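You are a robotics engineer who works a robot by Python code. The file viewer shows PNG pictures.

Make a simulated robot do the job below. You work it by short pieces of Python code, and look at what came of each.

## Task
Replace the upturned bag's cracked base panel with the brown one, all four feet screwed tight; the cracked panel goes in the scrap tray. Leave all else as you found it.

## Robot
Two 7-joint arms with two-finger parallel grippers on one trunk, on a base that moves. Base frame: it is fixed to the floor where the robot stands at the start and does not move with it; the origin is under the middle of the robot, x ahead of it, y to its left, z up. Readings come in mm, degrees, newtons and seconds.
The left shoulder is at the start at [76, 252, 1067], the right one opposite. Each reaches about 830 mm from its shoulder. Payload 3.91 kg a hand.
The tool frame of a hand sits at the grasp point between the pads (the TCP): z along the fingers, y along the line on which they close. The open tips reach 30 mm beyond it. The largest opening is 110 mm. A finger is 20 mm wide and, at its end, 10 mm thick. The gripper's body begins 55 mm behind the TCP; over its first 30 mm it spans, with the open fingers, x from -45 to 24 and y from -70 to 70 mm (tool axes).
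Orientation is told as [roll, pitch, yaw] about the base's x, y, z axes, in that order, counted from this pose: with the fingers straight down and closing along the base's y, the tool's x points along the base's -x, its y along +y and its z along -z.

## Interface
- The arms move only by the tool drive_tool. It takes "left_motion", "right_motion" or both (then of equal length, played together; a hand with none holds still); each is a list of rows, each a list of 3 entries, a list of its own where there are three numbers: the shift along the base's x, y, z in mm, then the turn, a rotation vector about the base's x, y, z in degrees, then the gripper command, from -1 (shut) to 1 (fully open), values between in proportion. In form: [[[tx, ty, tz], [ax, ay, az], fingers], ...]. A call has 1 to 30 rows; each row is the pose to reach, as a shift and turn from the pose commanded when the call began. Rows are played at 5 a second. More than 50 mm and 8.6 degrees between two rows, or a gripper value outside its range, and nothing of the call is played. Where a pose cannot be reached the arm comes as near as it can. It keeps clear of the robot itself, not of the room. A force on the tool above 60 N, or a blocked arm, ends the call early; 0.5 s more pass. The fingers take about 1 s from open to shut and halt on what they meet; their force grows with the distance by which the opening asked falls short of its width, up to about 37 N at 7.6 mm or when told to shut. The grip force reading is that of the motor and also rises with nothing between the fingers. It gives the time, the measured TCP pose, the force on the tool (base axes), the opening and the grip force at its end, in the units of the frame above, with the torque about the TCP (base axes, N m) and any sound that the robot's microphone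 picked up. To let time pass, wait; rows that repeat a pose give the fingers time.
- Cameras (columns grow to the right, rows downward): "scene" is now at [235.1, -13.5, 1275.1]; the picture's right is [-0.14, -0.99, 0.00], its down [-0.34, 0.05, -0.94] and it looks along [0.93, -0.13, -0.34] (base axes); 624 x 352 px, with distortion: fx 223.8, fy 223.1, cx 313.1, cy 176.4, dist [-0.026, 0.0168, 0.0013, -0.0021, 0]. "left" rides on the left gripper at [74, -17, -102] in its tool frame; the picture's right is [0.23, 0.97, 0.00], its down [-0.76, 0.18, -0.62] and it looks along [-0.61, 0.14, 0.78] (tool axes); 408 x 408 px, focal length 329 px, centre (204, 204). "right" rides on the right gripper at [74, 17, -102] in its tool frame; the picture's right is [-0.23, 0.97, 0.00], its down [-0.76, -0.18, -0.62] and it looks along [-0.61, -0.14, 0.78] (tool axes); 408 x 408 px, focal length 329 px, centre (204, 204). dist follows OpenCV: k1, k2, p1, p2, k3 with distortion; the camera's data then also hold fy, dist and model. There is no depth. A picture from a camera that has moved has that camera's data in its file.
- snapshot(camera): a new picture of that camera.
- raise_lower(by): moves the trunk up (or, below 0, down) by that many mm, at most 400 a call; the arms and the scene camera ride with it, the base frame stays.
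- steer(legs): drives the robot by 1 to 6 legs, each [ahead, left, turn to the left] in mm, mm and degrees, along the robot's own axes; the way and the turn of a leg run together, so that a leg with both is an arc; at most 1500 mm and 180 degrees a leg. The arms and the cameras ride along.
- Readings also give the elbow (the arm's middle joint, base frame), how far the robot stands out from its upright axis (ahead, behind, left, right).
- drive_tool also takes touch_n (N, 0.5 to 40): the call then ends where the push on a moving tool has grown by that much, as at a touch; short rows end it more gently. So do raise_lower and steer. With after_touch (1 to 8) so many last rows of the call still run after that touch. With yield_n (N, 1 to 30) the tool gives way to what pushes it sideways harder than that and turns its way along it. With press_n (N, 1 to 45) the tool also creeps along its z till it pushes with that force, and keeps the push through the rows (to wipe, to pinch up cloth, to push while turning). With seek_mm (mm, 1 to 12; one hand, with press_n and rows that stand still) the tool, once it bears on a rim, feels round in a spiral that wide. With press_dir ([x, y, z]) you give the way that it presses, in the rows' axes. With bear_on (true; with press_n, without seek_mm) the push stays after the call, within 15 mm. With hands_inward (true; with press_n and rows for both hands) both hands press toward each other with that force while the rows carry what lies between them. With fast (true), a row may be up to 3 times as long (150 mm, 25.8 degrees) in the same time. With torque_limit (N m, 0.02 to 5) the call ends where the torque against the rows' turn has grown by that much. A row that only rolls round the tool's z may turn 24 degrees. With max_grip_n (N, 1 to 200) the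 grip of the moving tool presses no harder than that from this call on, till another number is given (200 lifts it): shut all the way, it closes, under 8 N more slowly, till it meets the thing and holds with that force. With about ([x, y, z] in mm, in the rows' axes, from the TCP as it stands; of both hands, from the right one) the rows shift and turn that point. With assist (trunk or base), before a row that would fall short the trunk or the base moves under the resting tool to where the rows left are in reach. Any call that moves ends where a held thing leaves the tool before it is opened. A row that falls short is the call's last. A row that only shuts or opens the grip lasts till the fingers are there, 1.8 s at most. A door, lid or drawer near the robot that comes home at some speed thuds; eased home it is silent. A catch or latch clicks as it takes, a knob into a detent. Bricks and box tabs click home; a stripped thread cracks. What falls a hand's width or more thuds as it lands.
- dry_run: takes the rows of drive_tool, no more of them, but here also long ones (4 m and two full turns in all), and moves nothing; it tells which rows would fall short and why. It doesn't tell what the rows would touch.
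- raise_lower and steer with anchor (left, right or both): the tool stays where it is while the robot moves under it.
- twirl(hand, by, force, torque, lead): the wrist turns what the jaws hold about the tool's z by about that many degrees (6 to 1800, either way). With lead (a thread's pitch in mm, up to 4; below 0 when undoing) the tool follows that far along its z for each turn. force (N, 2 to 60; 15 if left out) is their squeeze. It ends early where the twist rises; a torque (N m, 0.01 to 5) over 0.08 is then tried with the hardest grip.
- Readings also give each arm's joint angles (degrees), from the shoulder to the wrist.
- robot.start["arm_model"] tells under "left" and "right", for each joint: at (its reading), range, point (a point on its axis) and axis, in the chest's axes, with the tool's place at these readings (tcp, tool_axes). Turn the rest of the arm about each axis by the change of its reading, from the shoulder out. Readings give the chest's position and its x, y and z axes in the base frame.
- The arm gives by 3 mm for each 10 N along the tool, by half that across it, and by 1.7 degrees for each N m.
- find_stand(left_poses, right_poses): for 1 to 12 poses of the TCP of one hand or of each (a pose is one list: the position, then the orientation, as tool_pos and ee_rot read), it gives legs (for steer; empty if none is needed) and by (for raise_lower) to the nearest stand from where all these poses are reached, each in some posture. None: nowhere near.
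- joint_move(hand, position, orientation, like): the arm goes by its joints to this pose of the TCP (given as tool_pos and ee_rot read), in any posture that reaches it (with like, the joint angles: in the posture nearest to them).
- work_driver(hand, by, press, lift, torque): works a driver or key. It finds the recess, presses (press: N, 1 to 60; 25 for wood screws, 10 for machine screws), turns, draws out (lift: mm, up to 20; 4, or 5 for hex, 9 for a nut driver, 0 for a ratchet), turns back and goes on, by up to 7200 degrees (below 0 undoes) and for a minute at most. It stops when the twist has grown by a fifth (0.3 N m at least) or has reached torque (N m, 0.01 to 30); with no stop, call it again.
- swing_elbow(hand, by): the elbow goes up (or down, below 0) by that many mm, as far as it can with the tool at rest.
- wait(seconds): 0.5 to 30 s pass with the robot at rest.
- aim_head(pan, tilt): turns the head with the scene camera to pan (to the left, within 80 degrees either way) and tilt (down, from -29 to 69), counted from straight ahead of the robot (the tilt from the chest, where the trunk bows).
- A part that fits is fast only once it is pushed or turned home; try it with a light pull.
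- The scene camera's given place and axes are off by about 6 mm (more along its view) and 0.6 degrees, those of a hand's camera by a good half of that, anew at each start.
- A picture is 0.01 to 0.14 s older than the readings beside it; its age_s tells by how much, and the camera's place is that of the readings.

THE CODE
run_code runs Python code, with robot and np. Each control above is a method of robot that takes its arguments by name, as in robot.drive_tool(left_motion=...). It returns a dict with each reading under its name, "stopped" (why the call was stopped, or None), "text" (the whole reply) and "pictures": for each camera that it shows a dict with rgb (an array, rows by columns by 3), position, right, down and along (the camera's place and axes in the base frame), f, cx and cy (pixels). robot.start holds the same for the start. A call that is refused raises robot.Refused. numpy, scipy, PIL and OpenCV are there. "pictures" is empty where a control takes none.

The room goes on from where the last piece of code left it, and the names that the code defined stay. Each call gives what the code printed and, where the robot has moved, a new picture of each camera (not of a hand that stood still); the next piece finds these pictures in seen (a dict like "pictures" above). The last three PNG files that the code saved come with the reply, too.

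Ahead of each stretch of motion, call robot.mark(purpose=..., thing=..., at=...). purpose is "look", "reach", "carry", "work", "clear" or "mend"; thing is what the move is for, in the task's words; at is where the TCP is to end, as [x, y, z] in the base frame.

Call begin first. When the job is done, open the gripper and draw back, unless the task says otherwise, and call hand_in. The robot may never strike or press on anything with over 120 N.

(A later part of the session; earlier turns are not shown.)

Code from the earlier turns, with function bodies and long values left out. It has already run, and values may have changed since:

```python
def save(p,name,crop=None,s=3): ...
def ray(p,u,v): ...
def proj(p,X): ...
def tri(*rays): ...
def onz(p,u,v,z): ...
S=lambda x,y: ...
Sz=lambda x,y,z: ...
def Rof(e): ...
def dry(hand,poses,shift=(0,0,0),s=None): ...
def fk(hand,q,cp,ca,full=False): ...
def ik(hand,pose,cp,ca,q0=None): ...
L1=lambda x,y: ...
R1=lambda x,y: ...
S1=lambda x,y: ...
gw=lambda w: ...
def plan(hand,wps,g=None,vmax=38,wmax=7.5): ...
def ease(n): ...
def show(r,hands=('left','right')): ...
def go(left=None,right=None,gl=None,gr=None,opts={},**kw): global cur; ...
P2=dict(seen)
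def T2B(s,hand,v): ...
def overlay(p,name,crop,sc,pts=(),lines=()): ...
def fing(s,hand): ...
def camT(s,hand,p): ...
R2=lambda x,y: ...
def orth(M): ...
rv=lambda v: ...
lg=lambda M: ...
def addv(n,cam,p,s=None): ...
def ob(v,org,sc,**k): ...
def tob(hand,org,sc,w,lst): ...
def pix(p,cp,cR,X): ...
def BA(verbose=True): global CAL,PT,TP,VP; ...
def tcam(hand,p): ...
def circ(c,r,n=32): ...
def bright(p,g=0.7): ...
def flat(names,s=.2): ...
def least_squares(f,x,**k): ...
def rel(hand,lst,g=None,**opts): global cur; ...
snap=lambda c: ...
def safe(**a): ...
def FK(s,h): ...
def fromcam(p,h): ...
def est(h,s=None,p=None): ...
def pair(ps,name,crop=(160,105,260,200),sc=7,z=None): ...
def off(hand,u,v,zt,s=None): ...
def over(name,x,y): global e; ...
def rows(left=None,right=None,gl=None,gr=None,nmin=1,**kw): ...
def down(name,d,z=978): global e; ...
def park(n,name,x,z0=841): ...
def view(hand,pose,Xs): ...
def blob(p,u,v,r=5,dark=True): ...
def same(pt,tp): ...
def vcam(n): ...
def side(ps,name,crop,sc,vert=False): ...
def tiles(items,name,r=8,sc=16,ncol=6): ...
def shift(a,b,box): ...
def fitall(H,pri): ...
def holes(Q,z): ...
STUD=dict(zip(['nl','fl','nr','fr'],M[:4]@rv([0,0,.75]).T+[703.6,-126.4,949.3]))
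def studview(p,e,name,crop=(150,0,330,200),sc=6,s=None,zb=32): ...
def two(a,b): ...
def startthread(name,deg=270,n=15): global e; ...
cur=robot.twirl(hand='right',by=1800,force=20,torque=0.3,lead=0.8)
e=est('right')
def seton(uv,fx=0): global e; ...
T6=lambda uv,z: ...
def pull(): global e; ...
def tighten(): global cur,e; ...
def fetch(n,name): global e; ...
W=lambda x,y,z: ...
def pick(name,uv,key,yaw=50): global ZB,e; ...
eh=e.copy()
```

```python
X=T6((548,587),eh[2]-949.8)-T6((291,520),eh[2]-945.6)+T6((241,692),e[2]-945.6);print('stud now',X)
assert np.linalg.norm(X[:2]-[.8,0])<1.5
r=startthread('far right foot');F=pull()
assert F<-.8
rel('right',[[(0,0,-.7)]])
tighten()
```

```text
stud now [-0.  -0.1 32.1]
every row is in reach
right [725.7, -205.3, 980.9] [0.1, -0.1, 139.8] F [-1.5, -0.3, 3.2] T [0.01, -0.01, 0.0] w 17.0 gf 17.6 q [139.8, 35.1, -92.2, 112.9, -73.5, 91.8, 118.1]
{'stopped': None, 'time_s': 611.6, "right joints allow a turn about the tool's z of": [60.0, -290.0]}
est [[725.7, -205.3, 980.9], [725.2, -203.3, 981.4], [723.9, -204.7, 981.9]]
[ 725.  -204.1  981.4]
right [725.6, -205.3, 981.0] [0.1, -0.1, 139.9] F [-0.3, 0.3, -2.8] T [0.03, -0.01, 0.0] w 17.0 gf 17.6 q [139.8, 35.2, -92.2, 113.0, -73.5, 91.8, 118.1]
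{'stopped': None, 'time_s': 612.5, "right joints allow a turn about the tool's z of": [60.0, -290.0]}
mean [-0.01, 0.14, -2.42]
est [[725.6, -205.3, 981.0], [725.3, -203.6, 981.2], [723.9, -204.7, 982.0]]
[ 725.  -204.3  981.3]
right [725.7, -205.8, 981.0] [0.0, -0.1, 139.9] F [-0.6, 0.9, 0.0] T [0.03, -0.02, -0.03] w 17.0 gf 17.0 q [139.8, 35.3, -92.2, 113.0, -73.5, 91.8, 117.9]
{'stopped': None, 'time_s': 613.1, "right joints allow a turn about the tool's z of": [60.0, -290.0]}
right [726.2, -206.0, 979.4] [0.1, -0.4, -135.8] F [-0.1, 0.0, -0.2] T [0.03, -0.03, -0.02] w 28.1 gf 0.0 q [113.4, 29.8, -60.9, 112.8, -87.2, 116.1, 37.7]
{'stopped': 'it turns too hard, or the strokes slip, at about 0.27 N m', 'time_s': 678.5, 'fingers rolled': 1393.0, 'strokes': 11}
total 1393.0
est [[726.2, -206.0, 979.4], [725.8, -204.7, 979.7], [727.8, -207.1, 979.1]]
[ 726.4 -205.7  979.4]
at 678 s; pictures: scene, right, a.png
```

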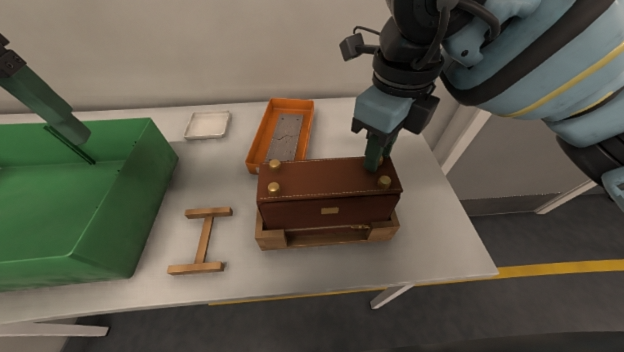

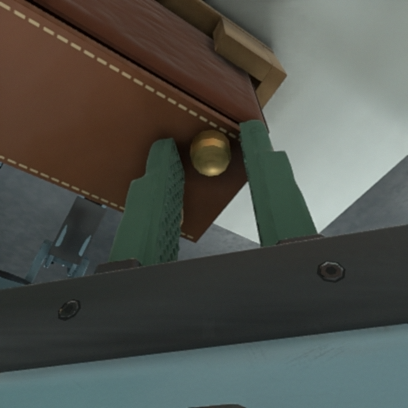

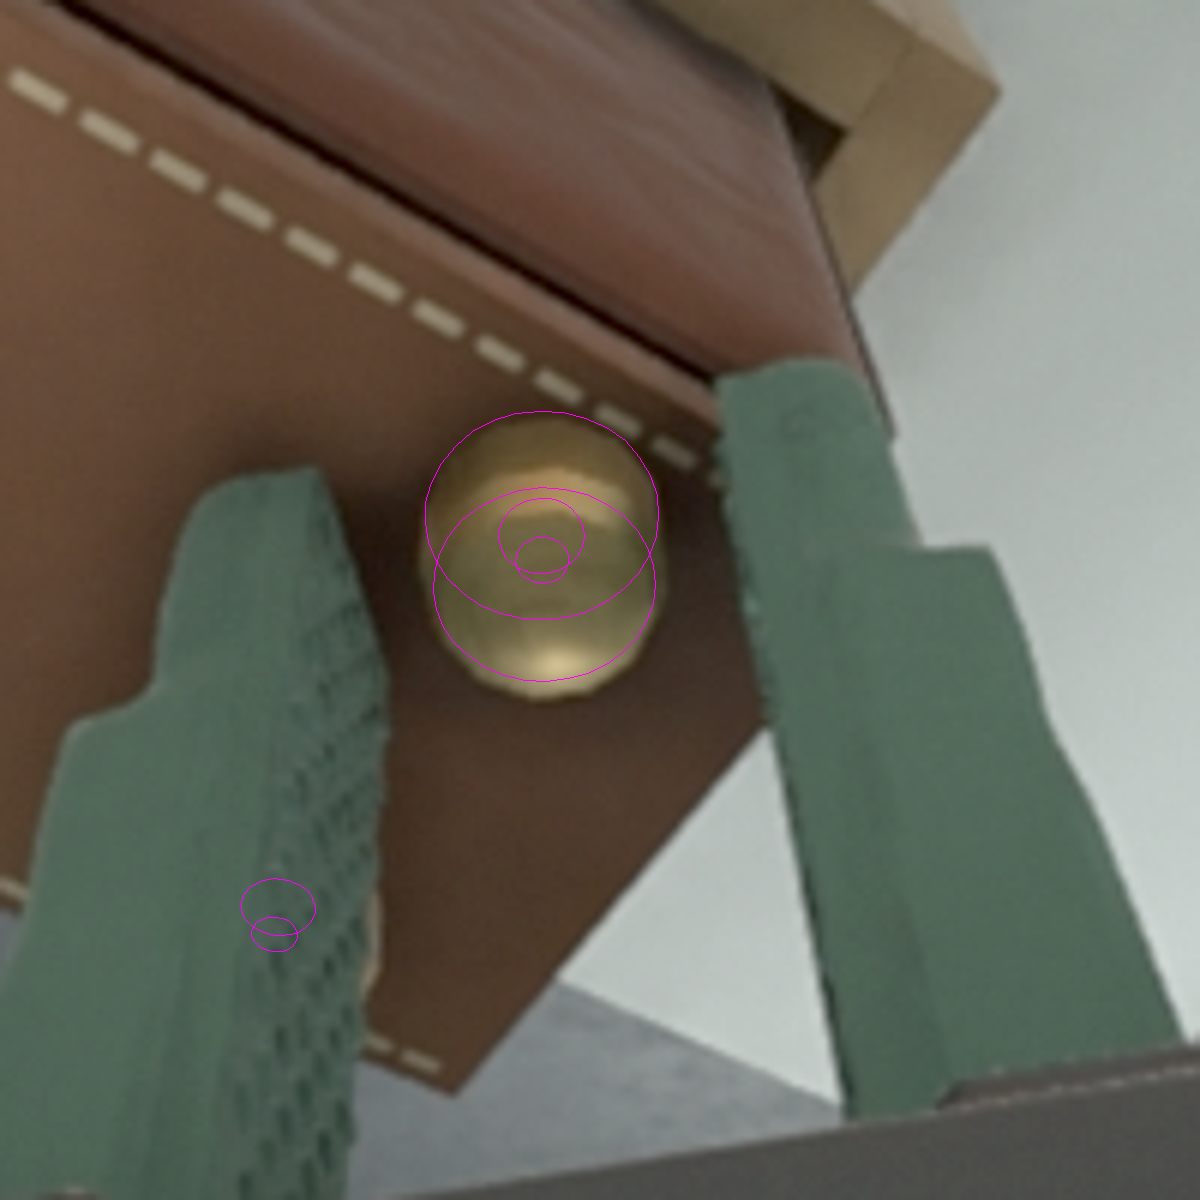

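```python
FT=[(682.4,-45.5,956),(726.4,-46,956),(681.5,-205.5,956),(725.5,-205.8,956)]
Pf0=snap('right');sf0=cur
for pose in [[760,-200,1070,0,0,-170],[770,-190,1075,0,0,-175],[780,-180,1070,0,0,-170]]: print(pose,view('right',pose,FT)[0])
p=cur['right_tool_pos']
m=rows(right=[[p[0],p[1],p[2]+24,0,0,-137],[780,-180,1075,0,0,-172]],gr=1)
m['right_motion'][0][2]=m['right_motion'][1][2]=gw(28)
t=robot.dry_run(**m)['text'];print(t);assert 'every row' in t
robot.mark(purpose='clear',thing='bag',at=[780,-180,1075])
sf=rel('right',m['right_motion'])
Pf={c:snap(c) for c in('left','right','scene')}
save(bright(Pf['right']),'a.png',(0,60,408,280),3)
side([P2['scene'],Pf['scene']],'b.png',(150,90,450,290),3,True)
```

```text
[760, -200, 1070, 0, 0, -170] [[23.0, 193.0], [-0.0, 144.0], [220.0, 185.0], [219.0, 135.0]]
[770, -190, 1075, 0, 0, -175] [[56.0, 209.0], [33.0, 166.0], [241.0, 189.0], [237.0, 141.0]]
[780, -180, 1070, 0, 0, -170] [[55.0, 211.0], [37.0, 166.0], [244.0, 203.0], [246.0, 157.0]]
every row is in reach
right [780.3, -179.6, 1074.7] [0.1, -0.3, -172.0] F [0.1, 0.5, 0.5] T [0.02, 0.02, 0.03] w 109.4 gf 0.1 q [144.6, 25.3, -86.4, 90.7, -68.8, 102.8, 60.5]
{'stopped': None, 'time_s': 680.4, "right joints allow a turn about the tool's z of": [120.0, -230.0]}
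at 680 s; pictures: scene, right, a.png, b.png
```

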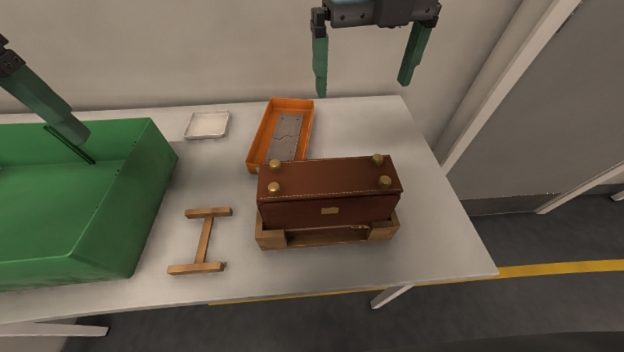

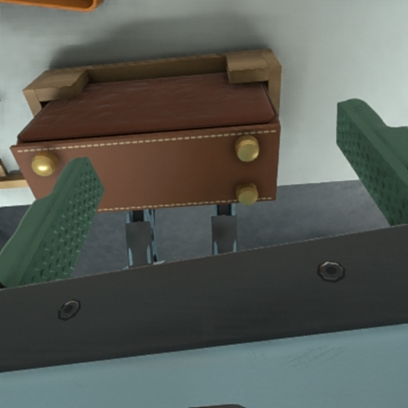

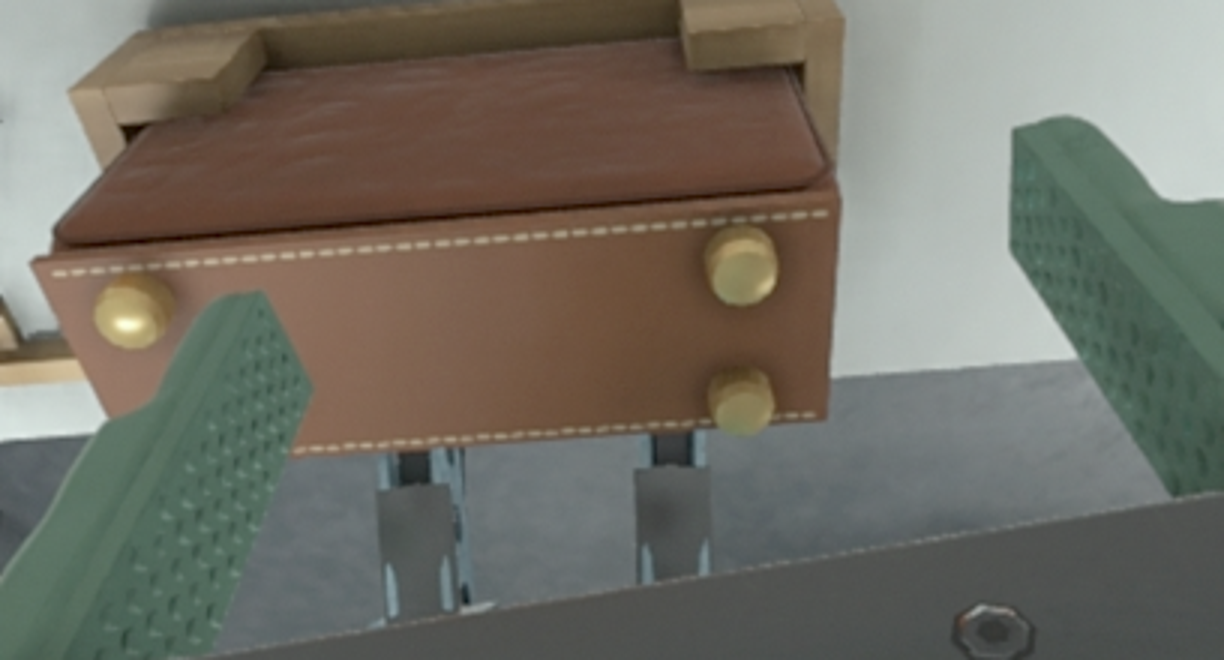

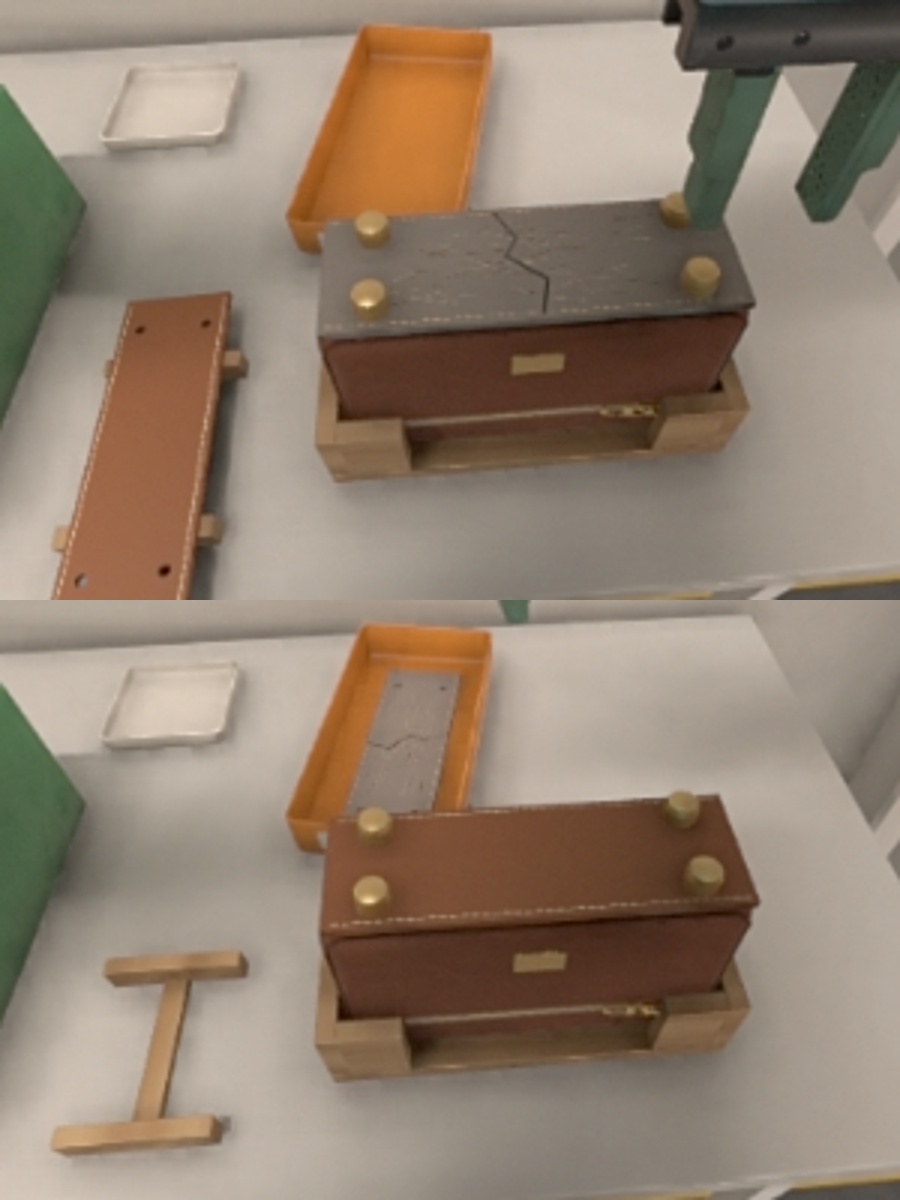

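```python
e=est('right')
def wc(p,s,e):
    Rq=Rof(s['right_ee_rot']);Rc=Rq@CAL['right'][1];return dict(p,position=e+Rq@CAL['right'][0],right=Rc[:,0],down=Rc[:,1],along=Rc[:,2])
pq=wc(Pf['right'],sf,e)
W=lambda x,y,z:onz(pq,x/3,60+y/3,z)
with np.printoptions(precision=2):
    A,B,C=W(842,203,945.6),W(30,264,945.6),W(828,420,945.6);print(A,B,C,np.linalg.norm(A-B),np.linalg.norm(A-C))
    uy=(B-A)/np.linalg.norm(B-A);ux=np.cross([0,0,1],uy)
    for n,uv in[('fr',(742,275)),('nr',(742,409)),('fl',(128,320))]:
        X=W(*uv,956)-A;print(n,round(X@ux,2),round(X@uy,2))
    L=[]
    for a,b in[(14,26),(58,26),(14,186)]:
        X=A+ux*a+uy*b;L+=[circ(X,9),circ(X+[0,0,10.3],8.1)]
    overlay(bright(pq),'a.png',(0,110,300,220),5,lines=L)
    overlay(bright(pq),'b.png',(210,115,290,215),10,lines=L)
```

```text
est [[780.3, -179.6, 1074.7], [780.1, -179.1, 1074.9], [780.3, -181.9, 1075.9]]
[ 738.33 -232.19  945.6 ] [740.35 -20.39 945.6 ] [ 668.34 -231.95  945.6 ] 211.80766319334126 69.9928333366406
fr 12.65 26.29
nr 55.65 26.19
fl 12.87 186.43
at 680 s; pictures: a.png, b.png
```

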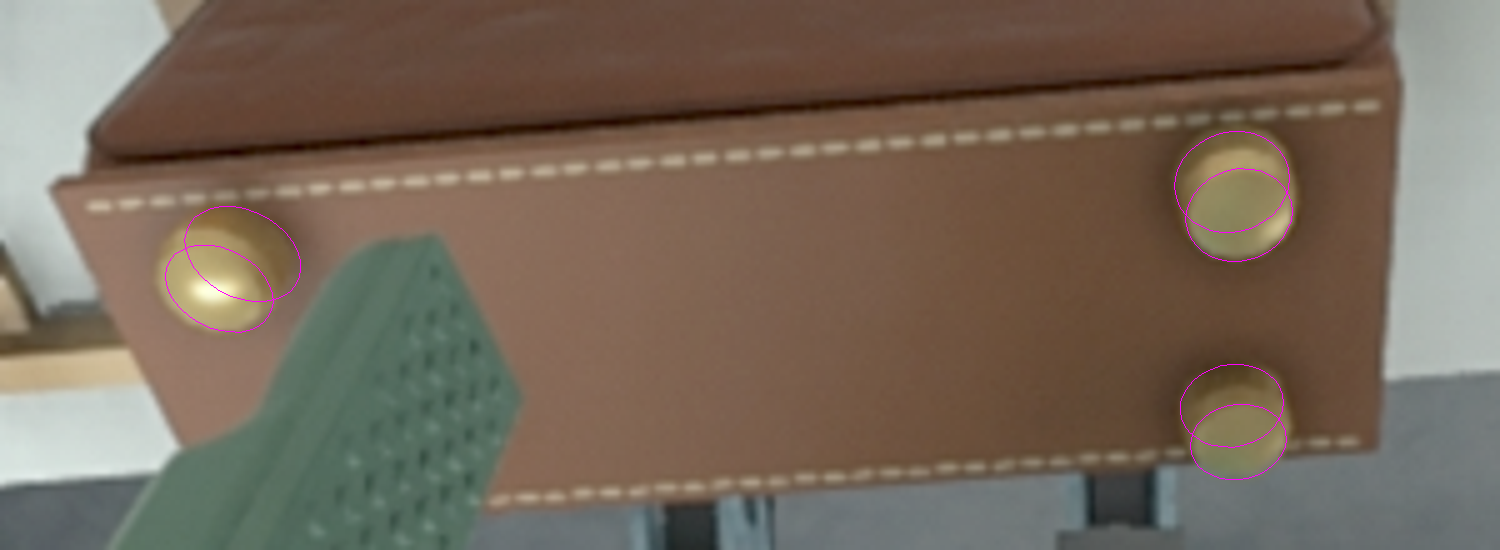

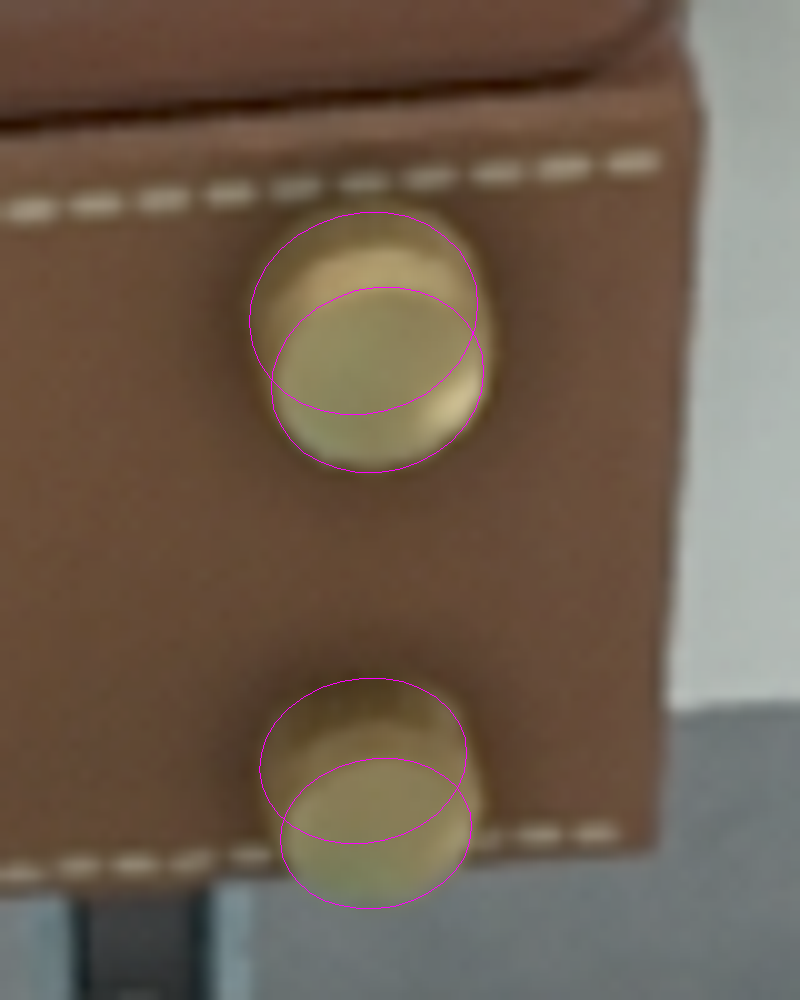

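Request:
hand_in()

```text
Handed in.
```

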